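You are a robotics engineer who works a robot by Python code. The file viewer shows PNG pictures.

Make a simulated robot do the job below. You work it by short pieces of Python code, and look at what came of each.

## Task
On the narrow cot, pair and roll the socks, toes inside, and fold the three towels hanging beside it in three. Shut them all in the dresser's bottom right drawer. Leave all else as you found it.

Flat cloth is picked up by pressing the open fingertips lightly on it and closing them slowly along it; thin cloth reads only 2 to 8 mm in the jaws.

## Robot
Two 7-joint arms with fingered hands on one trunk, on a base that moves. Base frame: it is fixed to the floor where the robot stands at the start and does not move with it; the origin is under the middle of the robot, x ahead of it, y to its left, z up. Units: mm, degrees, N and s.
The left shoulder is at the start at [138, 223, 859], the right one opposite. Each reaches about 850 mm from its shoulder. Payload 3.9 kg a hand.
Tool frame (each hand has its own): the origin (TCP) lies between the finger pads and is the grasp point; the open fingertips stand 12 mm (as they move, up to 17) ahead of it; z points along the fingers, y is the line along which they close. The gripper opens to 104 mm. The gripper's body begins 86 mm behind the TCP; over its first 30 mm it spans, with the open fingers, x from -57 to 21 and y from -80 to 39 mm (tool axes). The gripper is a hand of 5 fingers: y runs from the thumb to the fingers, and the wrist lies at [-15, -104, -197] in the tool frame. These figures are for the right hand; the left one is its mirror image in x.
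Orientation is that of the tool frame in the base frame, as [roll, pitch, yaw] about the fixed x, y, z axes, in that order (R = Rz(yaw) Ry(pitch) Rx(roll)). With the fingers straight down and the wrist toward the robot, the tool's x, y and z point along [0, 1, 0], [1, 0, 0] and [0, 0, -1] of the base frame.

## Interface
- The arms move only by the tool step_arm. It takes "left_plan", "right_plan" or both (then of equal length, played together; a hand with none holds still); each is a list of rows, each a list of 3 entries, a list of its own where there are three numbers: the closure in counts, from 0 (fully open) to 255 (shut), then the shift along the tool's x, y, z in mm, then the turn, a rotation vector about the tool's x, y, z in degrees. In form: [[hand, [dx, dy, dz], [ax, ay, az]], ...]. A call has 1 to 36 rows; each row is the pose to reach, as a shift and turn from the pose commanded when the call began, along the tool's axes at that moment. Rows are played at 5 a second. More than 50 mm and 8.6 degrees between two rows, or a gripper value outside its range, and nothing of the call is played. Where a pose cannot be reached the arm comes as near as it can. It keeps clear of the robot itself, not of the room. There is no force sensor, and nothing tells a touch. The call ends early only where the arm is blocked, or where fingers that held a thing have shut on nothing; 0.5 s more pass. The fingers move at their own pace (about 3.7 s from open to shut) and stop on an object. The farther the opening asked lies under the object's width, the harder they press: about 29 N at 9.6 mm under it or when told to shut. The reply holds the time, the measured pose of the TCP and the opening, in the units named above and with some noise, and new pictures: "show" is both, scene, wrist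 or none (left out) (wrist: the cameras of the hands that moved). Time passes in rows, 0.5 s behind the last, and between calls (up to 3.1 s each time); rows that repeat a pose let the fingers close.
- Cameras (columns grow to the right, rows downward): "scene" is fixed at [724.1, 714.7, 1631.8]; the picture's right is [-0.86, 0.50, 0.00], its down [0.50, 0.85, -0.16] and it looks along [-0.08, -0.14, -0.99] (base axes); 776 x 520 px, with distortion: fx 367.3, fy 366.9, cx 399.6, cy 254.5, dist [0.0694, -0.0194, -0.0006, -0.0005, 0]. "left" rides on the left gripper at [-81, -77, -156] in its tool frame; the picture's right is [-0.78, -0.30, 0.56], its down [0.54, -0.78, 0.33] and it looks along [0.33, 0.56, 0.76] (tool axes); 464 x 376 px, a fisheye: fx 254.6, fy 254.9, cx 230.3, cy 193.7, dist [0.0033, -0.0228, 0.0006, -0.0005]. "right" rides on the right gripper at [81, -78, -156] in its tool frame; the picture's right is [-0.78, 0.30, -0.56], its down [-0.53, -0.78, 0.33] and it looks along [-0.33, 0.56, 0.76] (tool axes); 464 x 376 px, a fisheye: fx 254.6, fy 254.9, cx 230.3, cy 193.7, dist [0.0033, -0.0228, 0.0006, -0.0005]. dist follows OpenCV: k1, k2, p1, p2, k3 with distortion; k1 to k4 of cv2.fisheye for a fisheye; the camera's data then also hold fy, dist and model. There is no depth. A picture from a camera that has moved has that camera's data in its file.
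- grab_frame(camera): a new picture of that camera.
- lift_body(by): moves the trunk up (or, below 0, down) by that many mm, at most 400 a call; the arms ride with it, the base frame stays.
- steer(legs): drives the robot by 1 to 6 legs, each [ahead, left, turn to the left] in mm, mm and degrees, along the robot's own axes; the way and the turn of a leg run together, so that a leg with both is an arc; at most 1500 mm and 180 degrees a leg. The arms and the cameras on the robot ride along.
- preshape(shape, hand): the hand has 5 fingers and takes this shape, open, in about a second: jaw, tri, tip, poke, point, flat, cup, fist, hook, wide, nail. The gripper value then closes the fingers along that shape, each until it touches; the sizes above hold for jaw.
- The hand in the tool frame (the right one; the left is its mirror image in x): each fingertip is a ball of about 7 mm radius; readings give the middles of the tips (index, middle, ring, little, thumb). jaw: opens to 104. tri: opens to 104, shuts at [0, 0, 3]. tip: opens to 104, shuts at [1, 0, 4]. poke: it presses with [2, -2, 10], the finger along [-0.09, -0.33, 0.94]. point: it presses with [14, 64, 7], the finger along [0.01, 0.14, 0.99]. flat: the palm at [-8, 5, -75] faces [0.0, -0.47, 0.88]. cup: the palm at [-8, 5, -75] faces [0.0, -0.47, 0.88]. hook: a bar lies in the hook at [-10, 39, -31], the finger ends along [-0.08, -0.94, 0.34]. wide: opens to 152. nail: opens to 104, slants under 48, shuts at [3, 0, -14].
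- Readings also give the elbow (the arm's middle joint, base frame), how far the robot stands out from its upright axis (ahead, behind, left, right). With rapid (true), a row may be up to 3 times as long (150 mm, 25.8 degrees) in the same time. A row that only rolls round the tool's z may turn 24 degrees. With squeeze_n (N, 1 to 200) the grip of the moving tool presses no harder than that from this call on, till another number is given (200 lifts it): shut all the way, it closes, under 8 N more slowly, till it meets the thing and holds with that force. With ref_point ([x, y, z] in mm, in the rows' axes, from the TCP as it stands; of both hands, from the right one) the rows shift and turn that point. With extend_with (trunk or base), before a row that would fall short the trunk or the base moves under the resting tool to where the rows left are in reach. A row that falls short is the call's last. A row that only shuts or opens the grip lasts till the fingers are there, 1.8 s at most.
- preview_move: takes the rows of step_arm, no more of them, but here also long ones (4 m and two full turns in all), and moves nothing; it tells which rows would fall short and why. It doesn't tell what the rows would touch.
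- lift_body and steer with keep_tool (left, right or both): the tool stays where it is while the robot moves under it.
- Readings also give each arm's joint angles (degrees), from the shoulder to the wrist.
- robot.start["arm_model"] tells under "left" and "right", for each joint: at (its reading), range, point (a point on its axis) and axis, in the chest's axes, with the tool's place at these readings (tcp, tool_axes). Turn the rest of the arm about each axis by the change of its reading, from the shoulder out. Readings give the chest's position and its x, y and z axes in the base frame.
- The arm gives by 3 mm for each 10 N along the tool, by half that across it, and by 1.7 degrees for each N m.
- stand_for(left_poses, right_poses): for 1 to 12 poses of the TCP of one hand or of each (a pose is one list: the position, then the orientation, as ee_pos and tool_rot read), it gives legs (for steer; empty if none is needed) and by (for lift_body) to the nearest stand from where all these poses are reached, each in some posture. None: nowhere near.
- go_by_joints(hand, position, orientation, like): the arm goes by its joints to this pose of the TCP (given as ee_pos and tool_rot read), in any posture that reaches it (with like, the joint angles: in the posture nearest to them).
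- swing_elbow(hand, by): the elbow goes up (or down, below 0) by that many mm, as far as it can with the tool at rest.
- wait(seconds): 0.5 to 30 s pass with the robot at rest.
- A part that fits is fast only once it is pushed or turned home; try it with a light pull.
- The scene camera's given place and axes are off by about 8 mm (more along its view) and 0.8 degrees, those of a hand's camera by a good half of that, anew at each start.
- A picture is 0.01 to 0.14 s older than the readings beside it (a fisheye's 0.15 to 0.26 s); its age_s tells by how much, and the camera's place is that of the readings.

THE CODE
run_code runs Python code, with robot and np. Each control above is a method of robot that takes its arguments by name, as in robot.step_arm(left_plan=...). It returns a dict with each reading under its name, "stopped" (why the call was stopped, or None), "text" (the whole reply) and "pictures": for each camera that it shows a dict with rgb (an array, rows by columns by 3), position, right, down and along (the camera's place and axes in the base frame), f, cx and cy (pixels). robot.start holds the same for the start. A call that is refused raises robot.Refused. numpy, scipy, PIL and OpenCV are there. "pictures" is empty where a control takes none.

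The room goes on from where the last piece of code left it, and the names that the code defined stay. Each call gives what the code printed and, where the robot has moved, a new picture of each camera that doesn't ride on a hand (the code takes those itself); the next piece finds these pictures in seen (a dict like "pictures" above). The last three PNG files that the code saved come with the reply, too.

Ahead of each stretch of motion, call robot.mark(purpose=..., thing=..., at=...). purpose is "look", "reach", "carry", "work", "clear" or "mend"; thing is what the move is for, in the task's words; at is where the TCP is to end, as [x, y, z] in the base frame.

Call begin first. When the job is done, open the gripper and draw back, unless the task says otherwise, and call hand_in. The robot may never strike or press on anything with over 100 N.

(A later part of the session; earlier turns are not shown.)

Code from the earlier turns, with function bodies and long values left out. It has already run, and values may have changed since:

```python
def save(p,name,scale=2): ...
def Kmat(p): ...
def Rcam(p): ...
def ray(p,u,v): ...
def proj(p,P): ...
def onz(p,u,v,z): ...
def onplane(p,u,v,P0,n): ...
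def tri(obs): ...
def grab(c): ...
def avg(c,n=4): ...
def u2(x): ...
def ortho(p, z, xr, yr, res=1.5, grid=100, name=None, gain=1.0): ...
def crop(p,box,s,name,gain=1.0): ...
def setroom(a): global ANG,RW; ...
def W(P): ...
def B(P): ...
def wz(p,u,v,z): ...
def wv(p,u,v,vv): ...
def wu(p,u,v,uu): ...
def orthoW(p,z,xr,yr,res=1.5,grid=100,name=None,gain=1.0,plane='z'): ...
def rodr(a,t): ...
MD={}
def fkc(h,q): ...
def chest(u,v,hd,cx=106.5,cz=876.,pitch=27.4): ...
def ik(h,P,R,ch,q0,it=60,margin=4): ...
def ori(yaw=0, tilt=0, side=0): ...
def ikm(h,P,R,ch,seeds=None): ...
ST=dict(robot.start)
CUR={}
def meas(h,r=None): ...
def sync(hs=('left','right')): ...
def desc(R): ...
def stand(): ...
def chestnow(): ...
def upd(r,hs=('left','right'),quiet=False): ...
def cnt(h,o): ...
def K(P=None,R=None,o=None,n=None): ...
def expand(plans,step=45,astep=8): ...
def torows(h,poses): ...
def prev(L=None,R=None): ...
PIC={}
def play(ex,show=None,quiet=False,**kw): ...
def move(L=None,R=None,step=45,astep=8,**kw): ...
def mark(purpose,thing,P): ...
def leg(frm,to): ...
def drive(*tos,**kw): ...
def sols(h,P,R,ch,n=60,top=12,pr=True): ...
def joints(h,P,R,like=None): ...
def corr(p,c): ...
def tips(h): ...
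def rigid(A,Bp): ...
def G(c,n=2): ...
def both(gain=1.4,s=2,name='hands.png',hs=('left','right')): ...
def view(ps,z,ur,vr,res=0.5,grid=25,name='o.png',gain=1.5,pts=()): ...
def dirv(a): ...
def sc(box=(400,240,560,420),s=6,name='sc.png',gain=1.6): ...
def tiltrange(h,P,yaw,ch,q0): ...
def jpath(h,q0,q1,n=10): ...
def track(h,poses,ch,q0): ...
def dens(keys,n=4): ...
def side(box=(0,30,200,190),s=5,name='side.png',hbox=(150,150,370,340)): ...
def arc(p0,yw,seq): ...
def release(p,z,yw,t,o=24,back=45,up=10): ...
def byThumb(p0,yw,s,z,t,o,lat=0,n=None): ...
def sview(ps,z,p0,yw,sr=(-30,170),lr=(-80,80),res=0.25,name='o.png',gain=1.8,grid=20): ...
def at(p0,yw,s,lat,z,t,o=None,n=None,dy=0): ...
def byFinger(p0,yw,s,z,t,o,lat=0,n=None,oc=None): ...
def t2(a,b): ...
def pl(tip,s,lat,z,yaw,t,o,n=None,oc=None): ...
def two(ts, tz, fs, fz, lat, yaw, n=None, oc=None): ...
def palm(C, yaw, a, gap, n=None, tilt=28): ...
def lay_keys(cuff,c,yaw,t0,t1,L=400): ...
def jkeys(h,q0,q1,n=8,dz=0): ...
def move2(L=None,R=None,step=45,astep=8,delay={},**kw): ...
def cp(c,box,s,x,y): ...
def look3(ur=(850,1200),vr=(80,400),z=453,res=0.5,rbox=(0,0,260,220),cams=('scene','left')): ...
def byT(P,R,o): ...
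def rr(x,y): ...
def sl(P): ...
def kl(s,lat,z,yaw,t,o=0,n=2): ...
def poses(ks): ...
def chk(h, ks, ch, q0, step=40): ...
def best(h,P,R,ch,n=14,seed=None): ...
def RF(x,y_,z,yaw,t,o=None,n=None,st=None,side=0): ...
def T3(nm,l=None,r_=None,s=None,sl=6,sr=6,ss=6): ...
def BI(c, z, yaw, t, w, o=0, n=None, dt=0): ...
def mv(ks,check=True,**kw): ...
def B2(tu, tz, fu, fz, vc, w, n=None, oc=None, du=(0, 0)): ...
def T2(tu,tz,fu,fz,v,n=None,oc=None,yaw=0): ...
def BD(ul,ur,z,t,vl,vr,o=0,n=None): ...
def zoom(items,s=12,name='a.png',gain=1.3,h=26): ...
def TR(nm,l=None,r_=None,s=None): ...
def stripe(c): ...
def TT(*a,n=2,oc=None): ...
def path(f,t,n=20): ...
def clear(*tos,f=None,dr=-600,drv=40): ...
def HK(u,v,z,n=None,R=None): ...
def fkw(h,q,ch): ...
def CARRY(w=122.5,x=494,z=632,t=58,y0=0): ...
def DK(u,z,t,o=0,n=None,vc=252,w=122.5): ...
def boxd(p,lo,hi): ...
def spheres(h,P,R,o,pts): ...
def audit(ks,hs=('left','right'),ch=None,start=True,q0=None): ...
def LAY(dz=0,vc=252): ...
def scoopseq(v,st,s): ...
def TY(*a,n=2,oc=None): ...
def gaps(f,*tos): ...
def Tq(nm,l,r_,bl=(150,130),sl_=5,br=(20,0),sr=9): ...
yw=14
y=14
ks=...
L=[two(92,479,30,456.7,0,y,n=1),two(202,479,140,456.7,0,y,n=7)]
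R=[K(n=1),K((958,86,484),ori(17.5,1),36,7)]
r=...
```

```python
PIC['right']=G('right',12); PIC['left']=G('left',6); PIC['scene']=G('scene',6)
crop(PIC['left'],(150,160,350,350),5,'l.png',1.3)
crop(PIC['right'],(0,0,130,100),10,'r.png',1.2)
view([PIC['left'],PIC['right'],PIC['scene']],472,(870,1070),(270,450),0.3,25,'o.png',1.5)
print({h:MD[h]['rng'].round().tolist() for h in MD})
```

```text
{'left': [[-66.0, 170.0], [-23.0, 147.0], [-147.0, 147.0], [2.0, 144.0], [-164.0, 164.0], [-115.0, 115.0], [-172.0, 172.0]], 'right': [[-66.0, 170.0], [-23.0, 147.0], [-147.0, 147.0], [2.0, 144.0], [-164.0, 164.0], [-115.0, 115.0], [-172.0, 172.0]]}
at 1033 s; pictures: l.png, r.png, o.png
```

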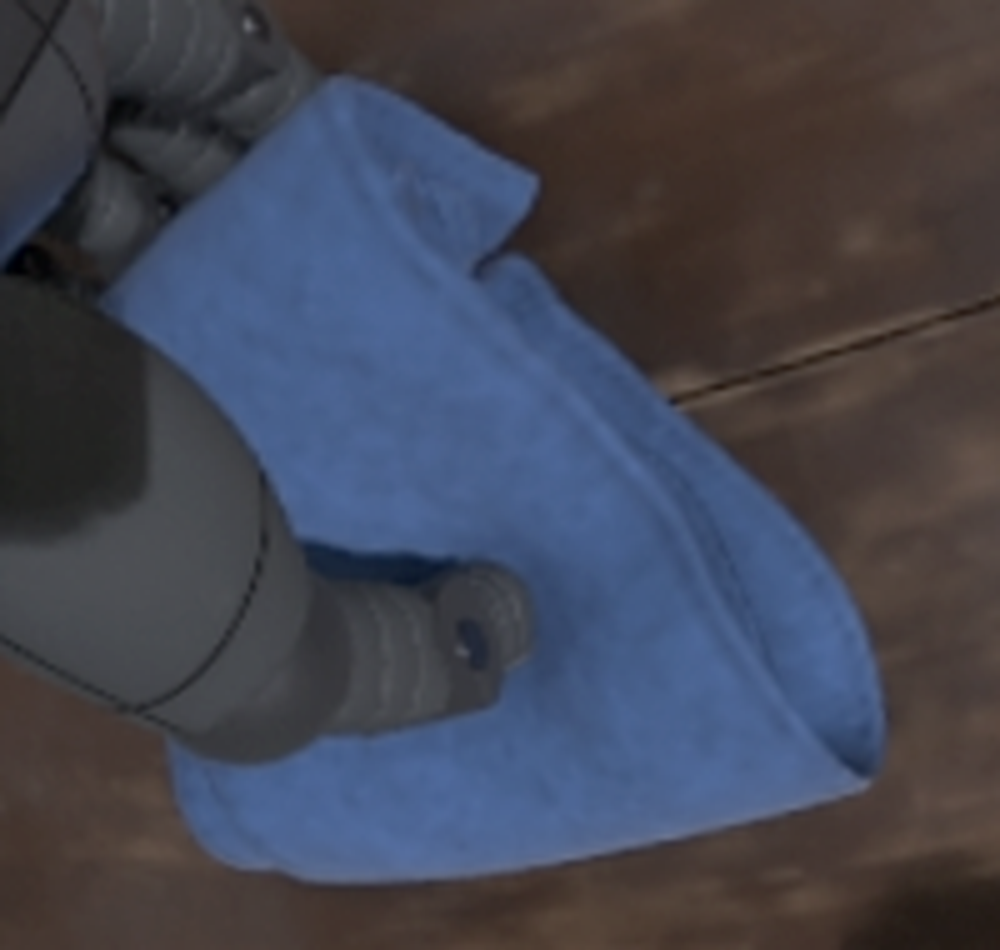

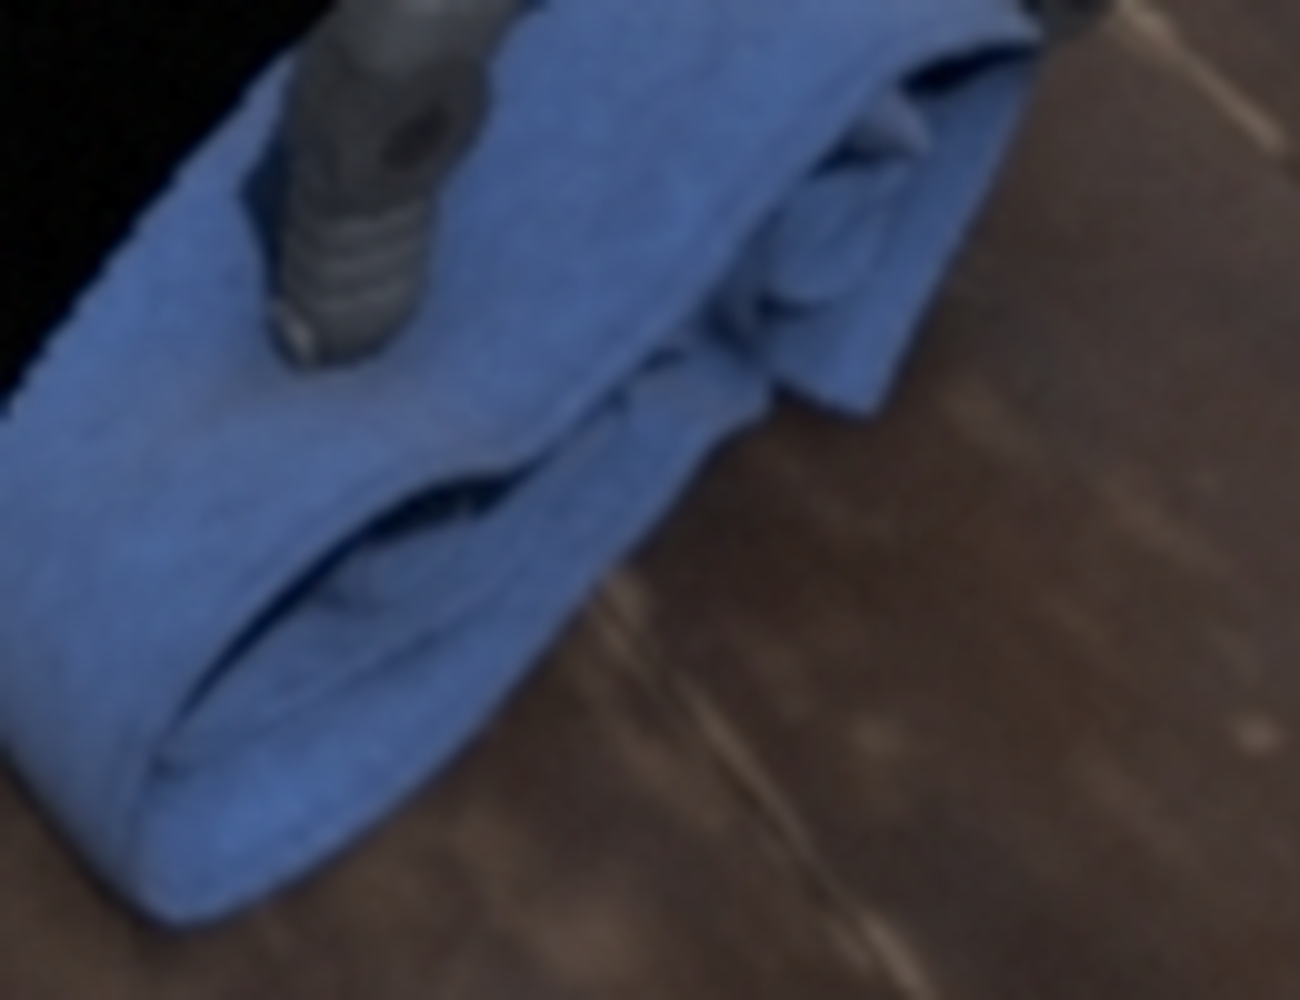

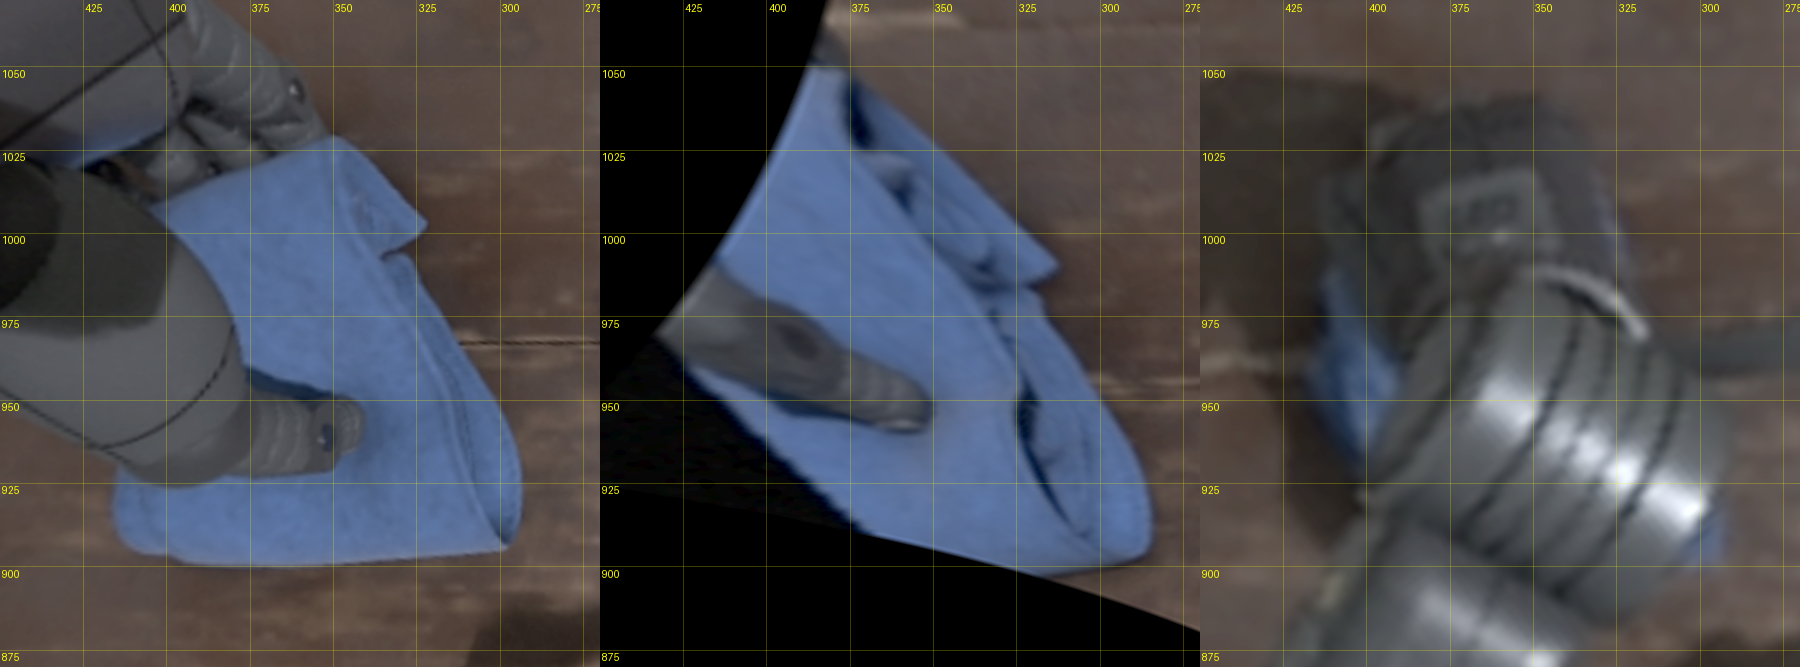

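```python
L=[two(202,473,140,456.5,0,y,n=2),two(202,473,164,456.5,0,y,n=5)]
r=prev(L=L+[two(202,474,178,457,0,y)])
mark('mend','blue socks',L[-1]['P'])
r=move(L=L)
PIC['right']=G('right',10); PIC['left']=G('left',6)
crop(PIC['left'],(150,160,350,376),4,'l.png',1.3)
crop(PIC['right'],(0,0,130,110),9,'r.png',1.3)
```

```text
every row is in reach
left fingertips at the last pose, as now bent (base frame): [[784.0, 692.0, 447.0], [774.0, 706.0, 447.0], [766.0, 721.0, 450.0], [764.0, 738.0, 459.0], [736.0, 664.0, 485.0]]
t=1034.7 stand=[352.6  50.5   1.8] chestz=873.4
 left: P=[966.6 347.5 468.8] err=[-0.1  0.5  0.8] yaw14 z[-0.36, -0.09, -0.93] open=22.2 elbow=[668. 494. 692.] q=[74, 43, -52, 86, 48, -81, 45]
at 1036 s; pictures: scene, l.png, r.png
```

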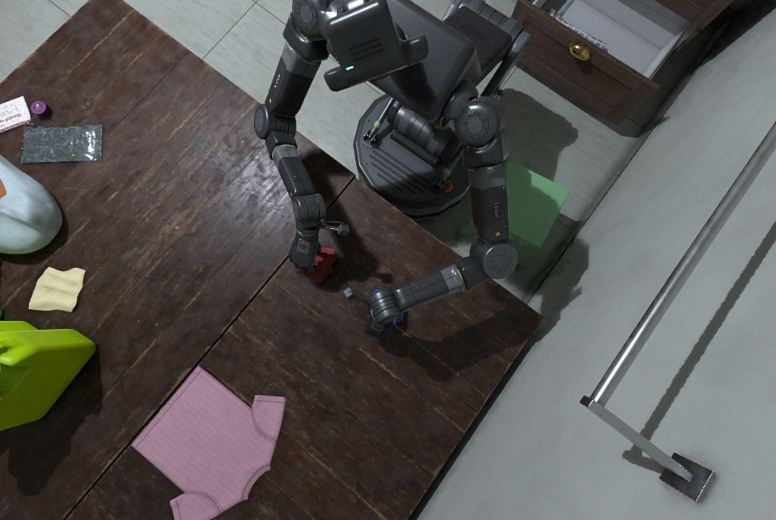

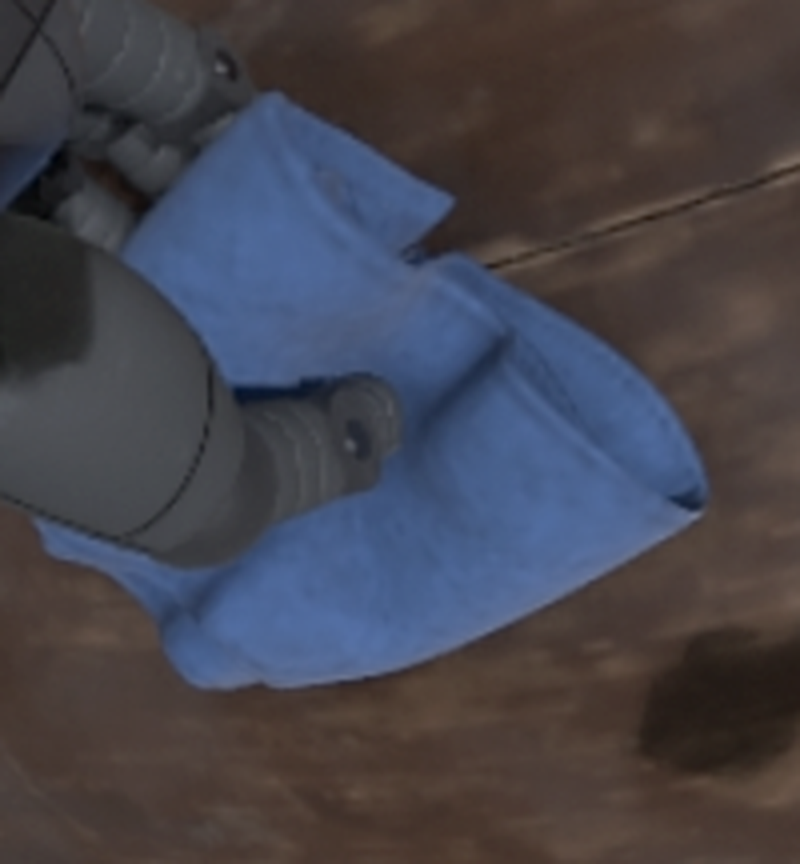

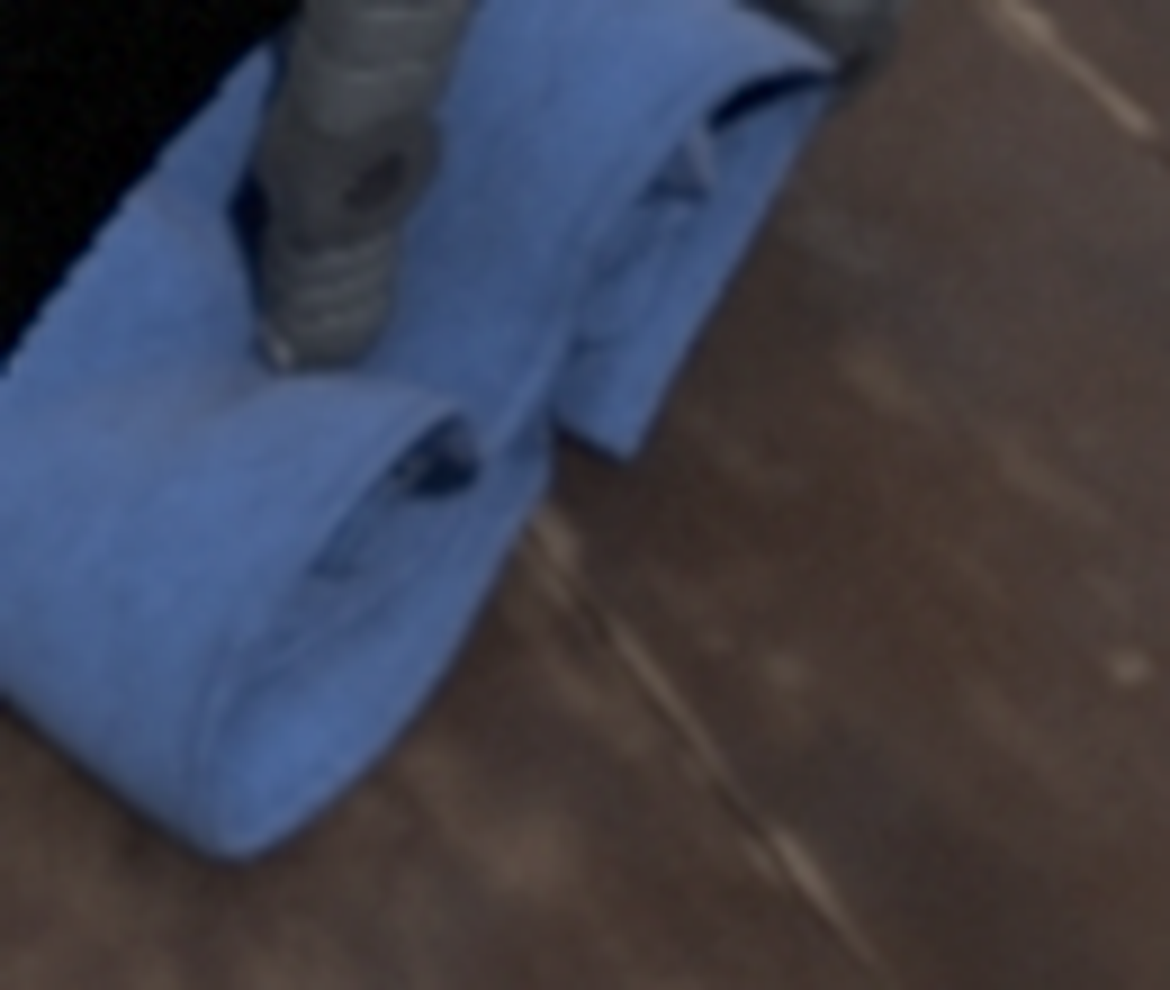

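```python
L=[two(204,478,150,456.7,0,y,n=2),two(258,480,198,456.7,0,y,n=4)]
R=[K((940,82,484),ori(17,1),36,2),K((903,76,484),ori(16,1),36,4)]
L2=[two(262,498,176,464,0,y,n=2),two(280,535,190,522,0,y,n=3),two(322,492,246,515,0,10,n=3)]
r=prev(L=L+L2)
r2=prev(R=R)
if 'every row' in r['text'] and 'every row' in r2['text']:
    mark('carry','sock rolls',R[-1]['P'])
    r=move(L=L,R=R)
    mark('mend','blue socks',L2[-1]['P'])
    r=move(L=L2)
    PIC['right']=G('right',10); PIC['left']=G('left',6); PIC['scene']=G('scene',6)
    crop(PIC['right'],(0,0,150,120),8,'r.png',1.3)
    both(1.5)
    view([PIC['left'],PIC['right'],PIC['scene']],470,(810,1030),(260,440),0.3,25,'o.png',1.5)
```

```text
every row is in reach
left fingertips at the last pose, as now bent (base frame): [[699.0, 629.0, 508.0], [691.0, 644.0, 508.0], [678.0, 655.0, 510.0], [668.0, 667.0, 523.0], [667.0, 616.0, 498.0]]
every row is in reach
right fingertips at the last pose, as now bent (base frame): [[822.0, 429.0, 481.0], [832.0, 415.0, 481.0], [838.0, 400.0, 484.0], [849.0, 388.0, 496.0], [792.0, 398.0, 481.0]]
t=1037.3 stand=[352.6  50.5   1.8] chestz=874.1
 left: P=[922.8 337.3 473.1] err=[-0.2  1.1  1.5] yaw14 z[-0.33, -0.08, -0.94] open=50.7 elbow=[639. 517. 694.] q=[70, 48, -53, 99, 47, -82, 53]
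 right: P=[902.9  76.8 484.5] err=[-0.1  0.8  0.5] yaw16 z[0.02, 0.01, -1.0] open=29.3 elbow=[ 691. -239.  600.] q=[62, 17, -61, 109, 10, -84, 51]
t=1039.8 stand=[352.6  50.5   1.8] chestz=873.4
 left: P=[866.  323.2 506.7] err=[-0.4  1.1 -0.1] yaw10 z[0.3, 0.05, -0.95] open=62.9 elbow=[542. 562. 703.] q=[48, 62, -57, 132, -6, -71, 82]
at 1040 s; pictures: scene, r.png, hands.png, o.png
```

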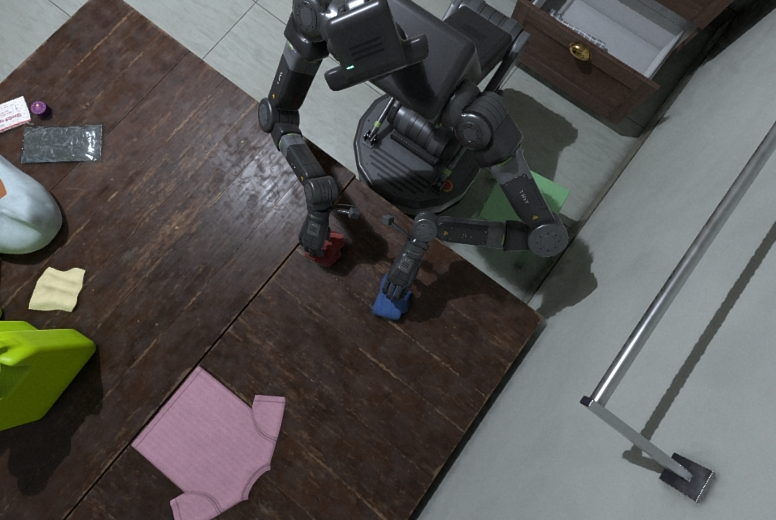

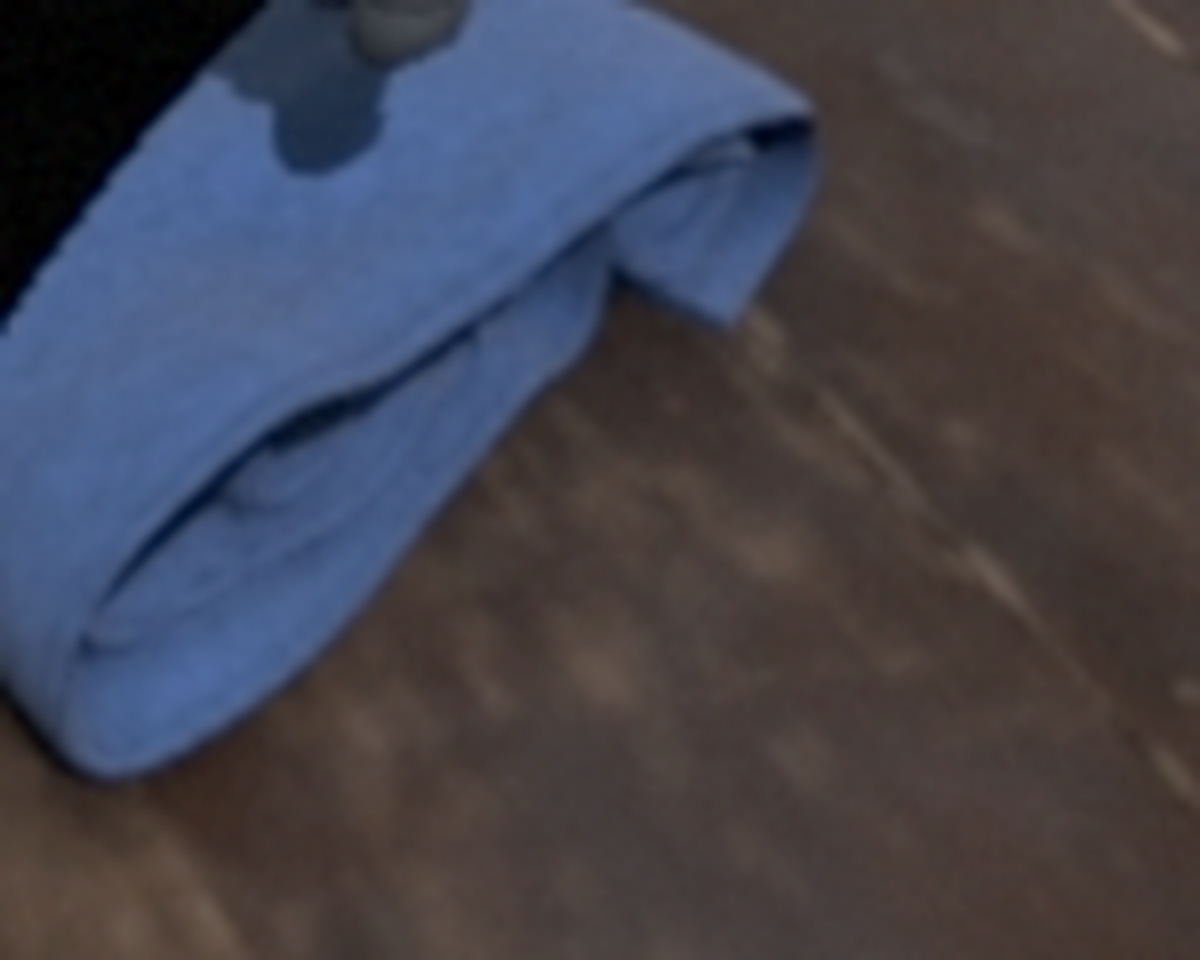

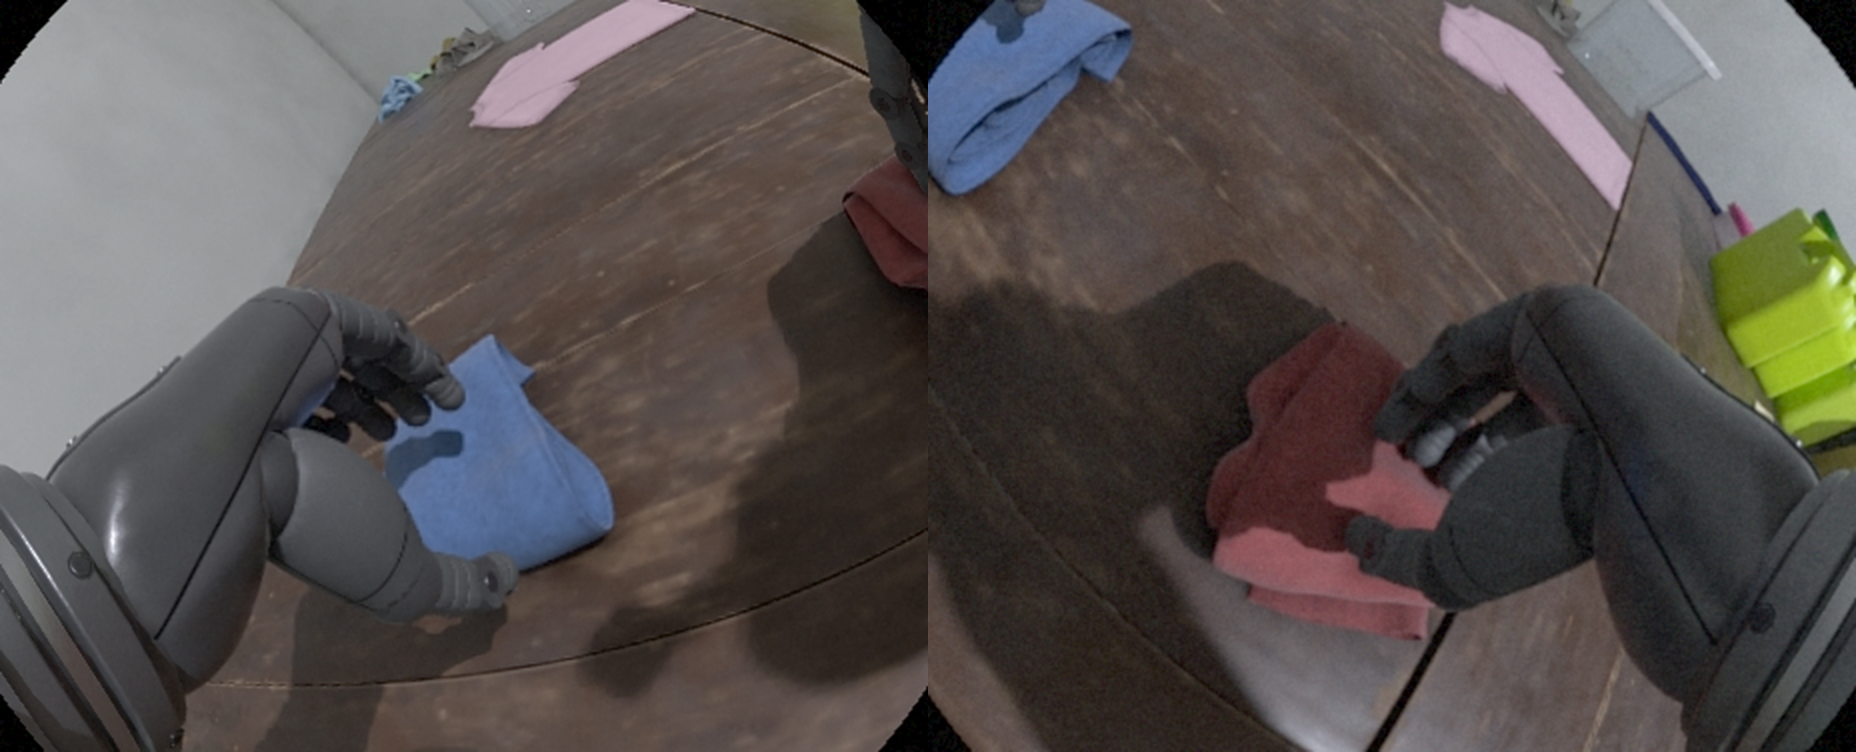

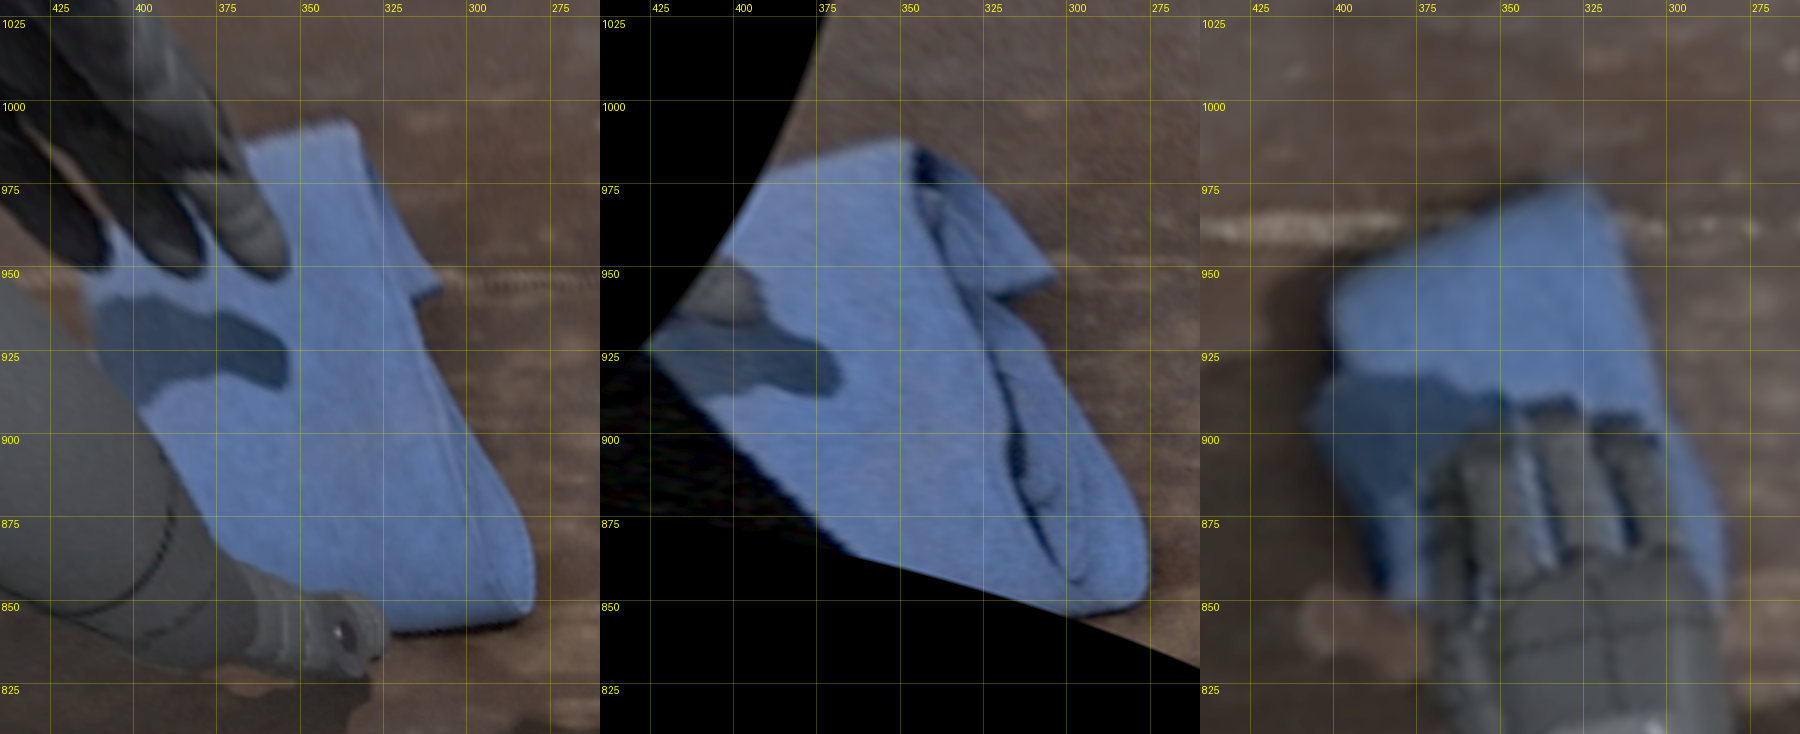

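```python
p0=np.array([843.,331.]); yw=10; d_=dirv(yw); y=10
ks=[two(20,470,-56,495,0,y,n=2),two(18,456.5,-58,479,0,y,n=2),two(-8,456.5,-58,478,0,y,n=4),two(-34,457,-58,479,0,y,n=4),pl('c',-46,0,471,y,42,0,n=3),K(n=2)]
ks2=[pl('c',-58,2,495,12,32,0,n=2),pl('c',-85,8,530,16,14,0,n=3),pl('c',-118,14,556,19,-2,0,n=3)]
r=prev(L=ks[:-1]+ks2)
print(chk('left',[K(*CUR['left'])]+ks[:-1]+ks2,chestnow(),ST['left_joint angles'])[:3])
if 'every row' in r['text']:
    mark('mend','blue socks',ks[-2]['P'])
    r=move(L=ks,squeeze_n=18)
    PIC['right']=G('right',8); crop(PIC['right'],(0,0,150,120),8,'r.png',1.3); both(1.5)
```

```text
every row is in reach
left fingertips at the last pose, as now bent (base frame): [[782.0, 720.0, 551.0], [771.0, 733.0, 551.0], [762.0, 747.0, 554.0], [753.0, 758.0, 567.0], [719.0, 673.0, 554.0]]
(0, 12, 565)
t=1043.7 stand=[352.6  50.5   1.8] chestz=874.9
 left: P=[887.4 339.5 471.5] err=[-0.9  0.5  0.5] yaw10 z[0.66, 0.11, -0.74] open=12.7 elbow=[508. 542. 664.] q=[34, 56, -58, 117, -53, -63, 106]
at 1044 s; pictures: scene, r.png, hands.png
```

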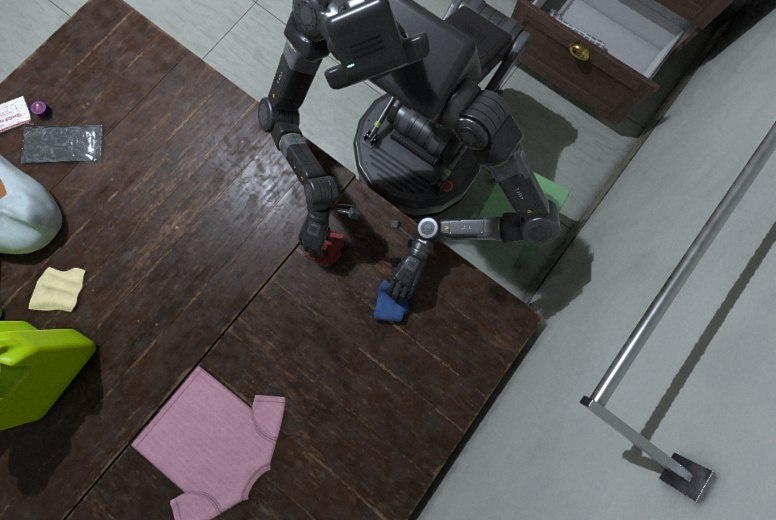

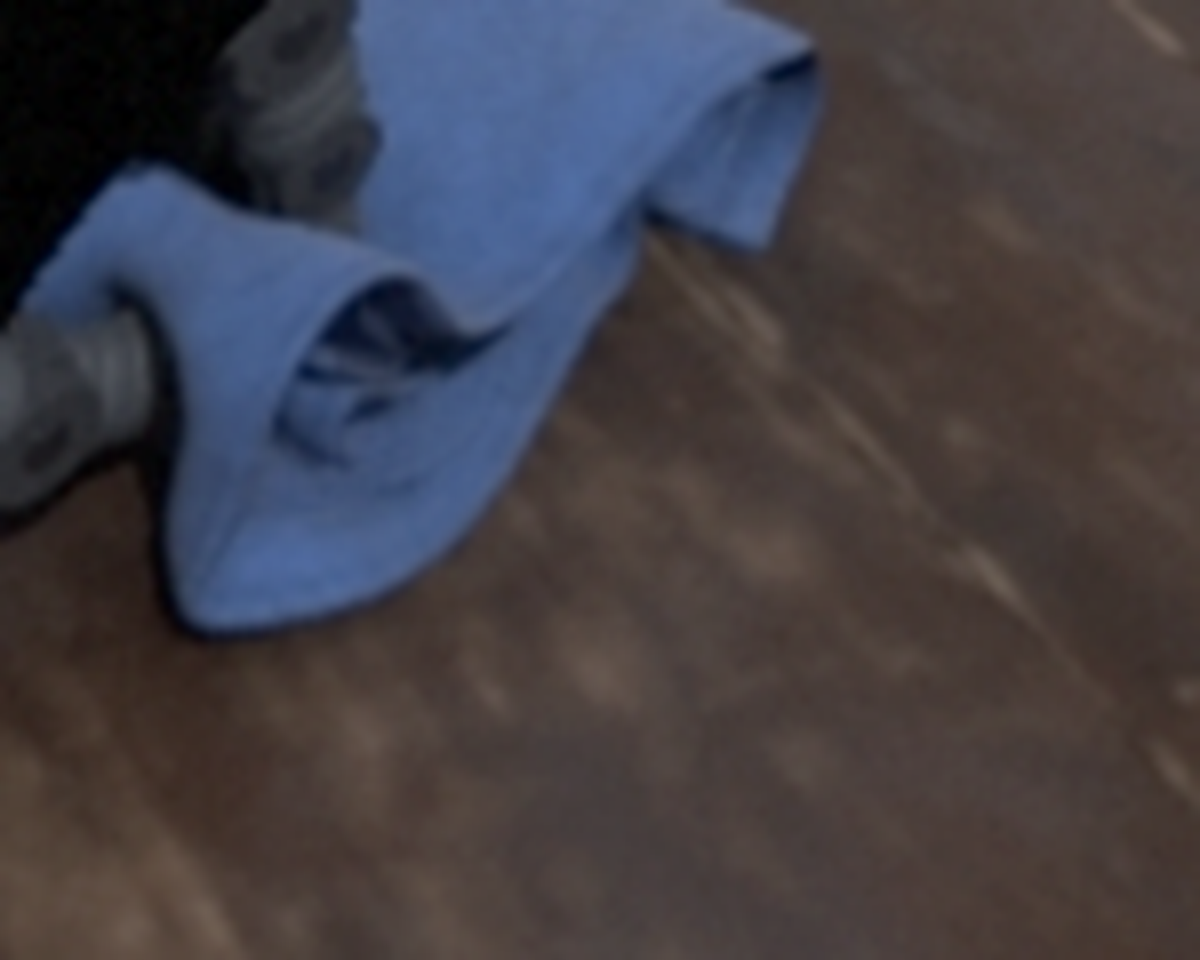

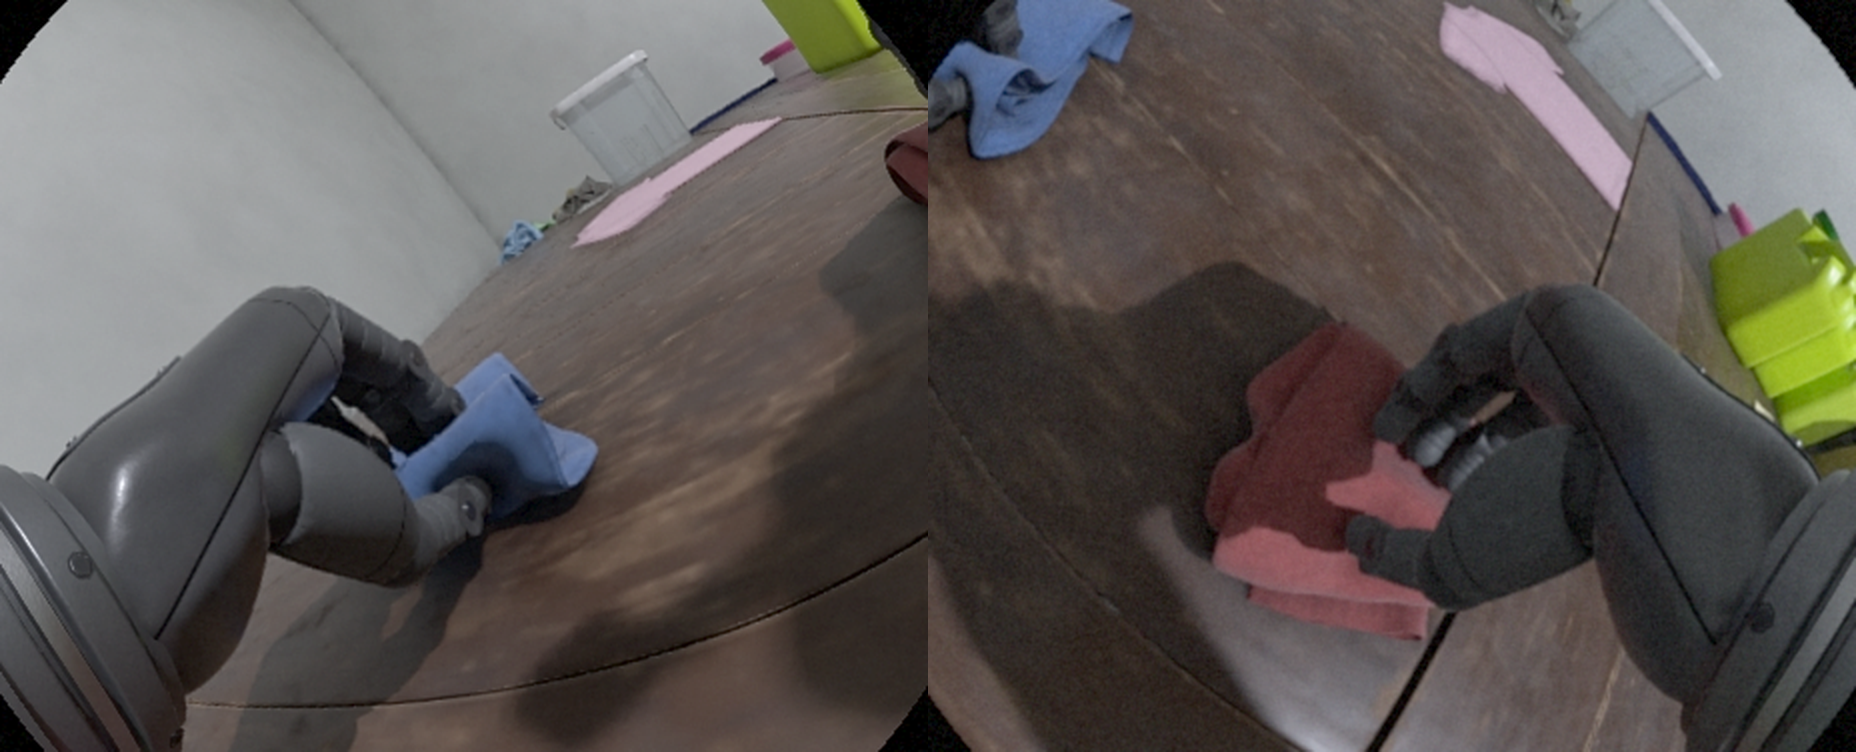

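```python
R=[K((903,76,510),ori(18,6),40,2),K((897,80,522),ori(24,20),54,3),K(n=3)]
r=move(L=ks2,R=R)
PIC['right']=G('right',8); crop(PIC['right'],(20,0,220,170),6,'r.png',1.3); both(1.5)
```

```text
t=1045.8 stand=[352.6  50.5   1.8] chestz=873.6
 left: P=[956.1 366.8 556. ] err=[-0.7  1.5  0. ] yaw19 z[-0.03, -0.01, -1.0] open=6.3 elbow=[624. 539. 714.] q=[70, 54, -47, 111, 36, -83, 61]
 right: P=[896.8  80.9 522. ] err=[-0.2  0.9  0. ] yaw24 z[0.31, 0.14, -0.94] open=51.5 elbow=[ 666. -282.  596.] q=[58, 24, -64, 120, -5, -71, 53]
at 1047 s; pictures: scene, r.png, hands.png
```

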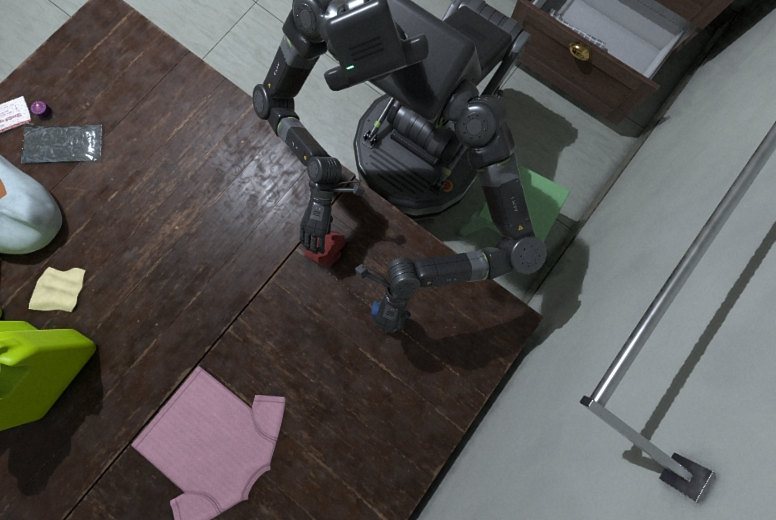

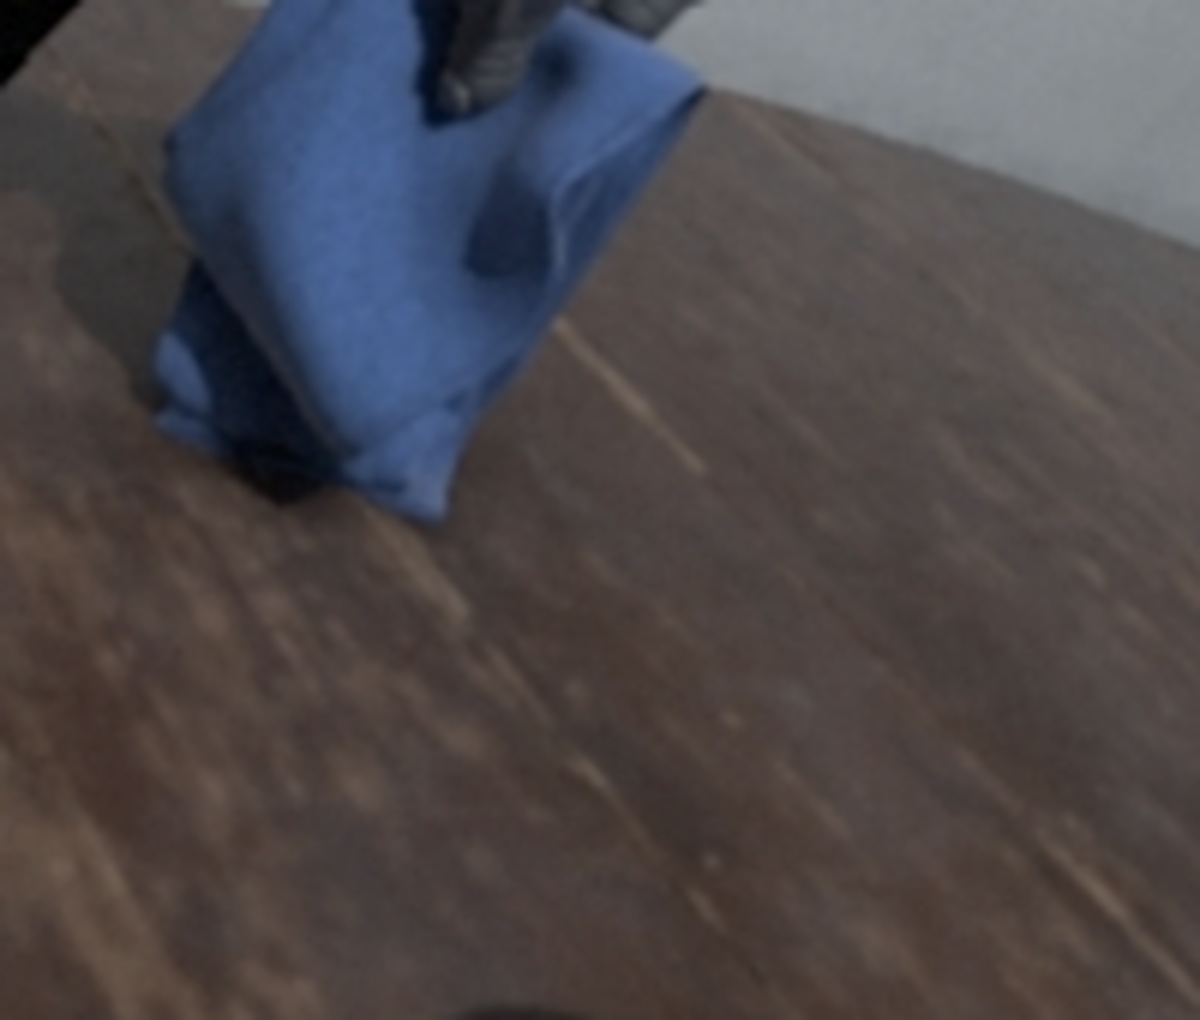

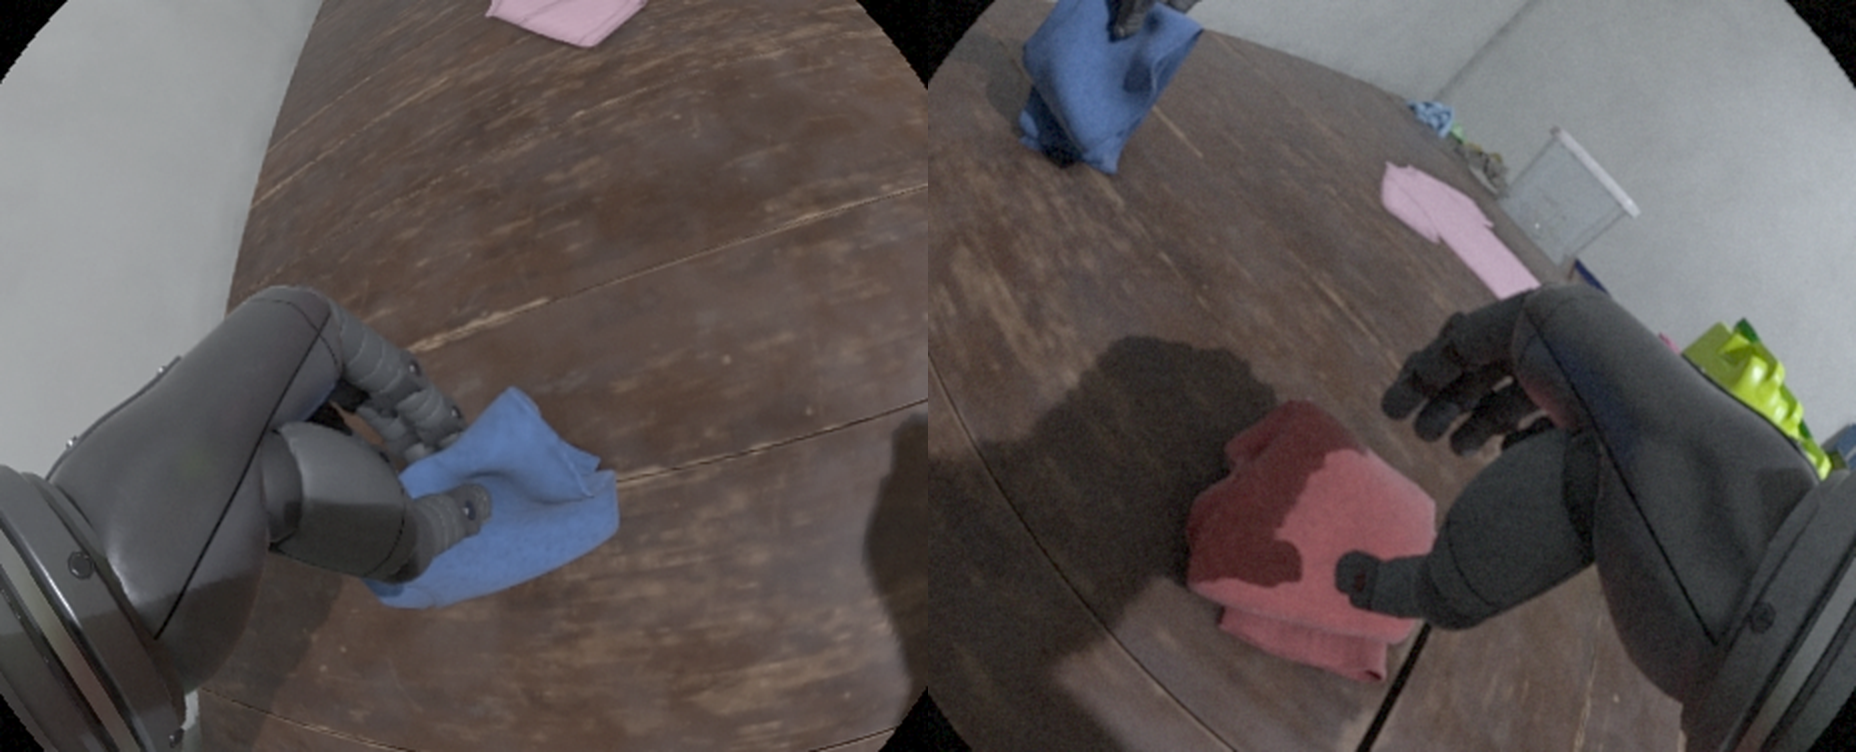

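```python
PIC['right']=G('right',12); PIC['left']=G('left',6)
crop(PIC['left'],(170,180,330,320),7,'l.png',1.3)
crop(PIC['right'],(30,0,150,100),10,'r.png',1.6)
for nm,(x,y_) in dict(cuffR=(440,520),cuffL=(155,425),innerR=(345,452),innerL=(170,170)).items():
    print(nm,[wz(PIC['right'],20+(x+.5)/6-.5,(y_+.5)/6-.5,z).round() for z in (452,465,480,495,510)])
```

```text
cuffR [array([979., 348., 452.]), array([963., 331., 465.]), array([945., 312., 480.]), array([927., 292., 495.]), array([908., 273., 510.])]
cuffL [array([919., 398., 452.]), array([907., 378., 465.]), array([894., 354., 480.]), array([880., 331., 495.]), array([867., 308., 510.])]
innerR [array([967., 379., 452.]), array([952., 360., 465.]), array([935., 338., 480.]), array([917., 316., 495.]), array([900., 295., 510.])]
innerL [array([977., 555., 452.]), array([962., 524., 465.]), array([944., 488., 480.]), array([925., 453., 495.]), array([907., 417., 510.])]
at 1047 s; pictures: l.png, r.png
```

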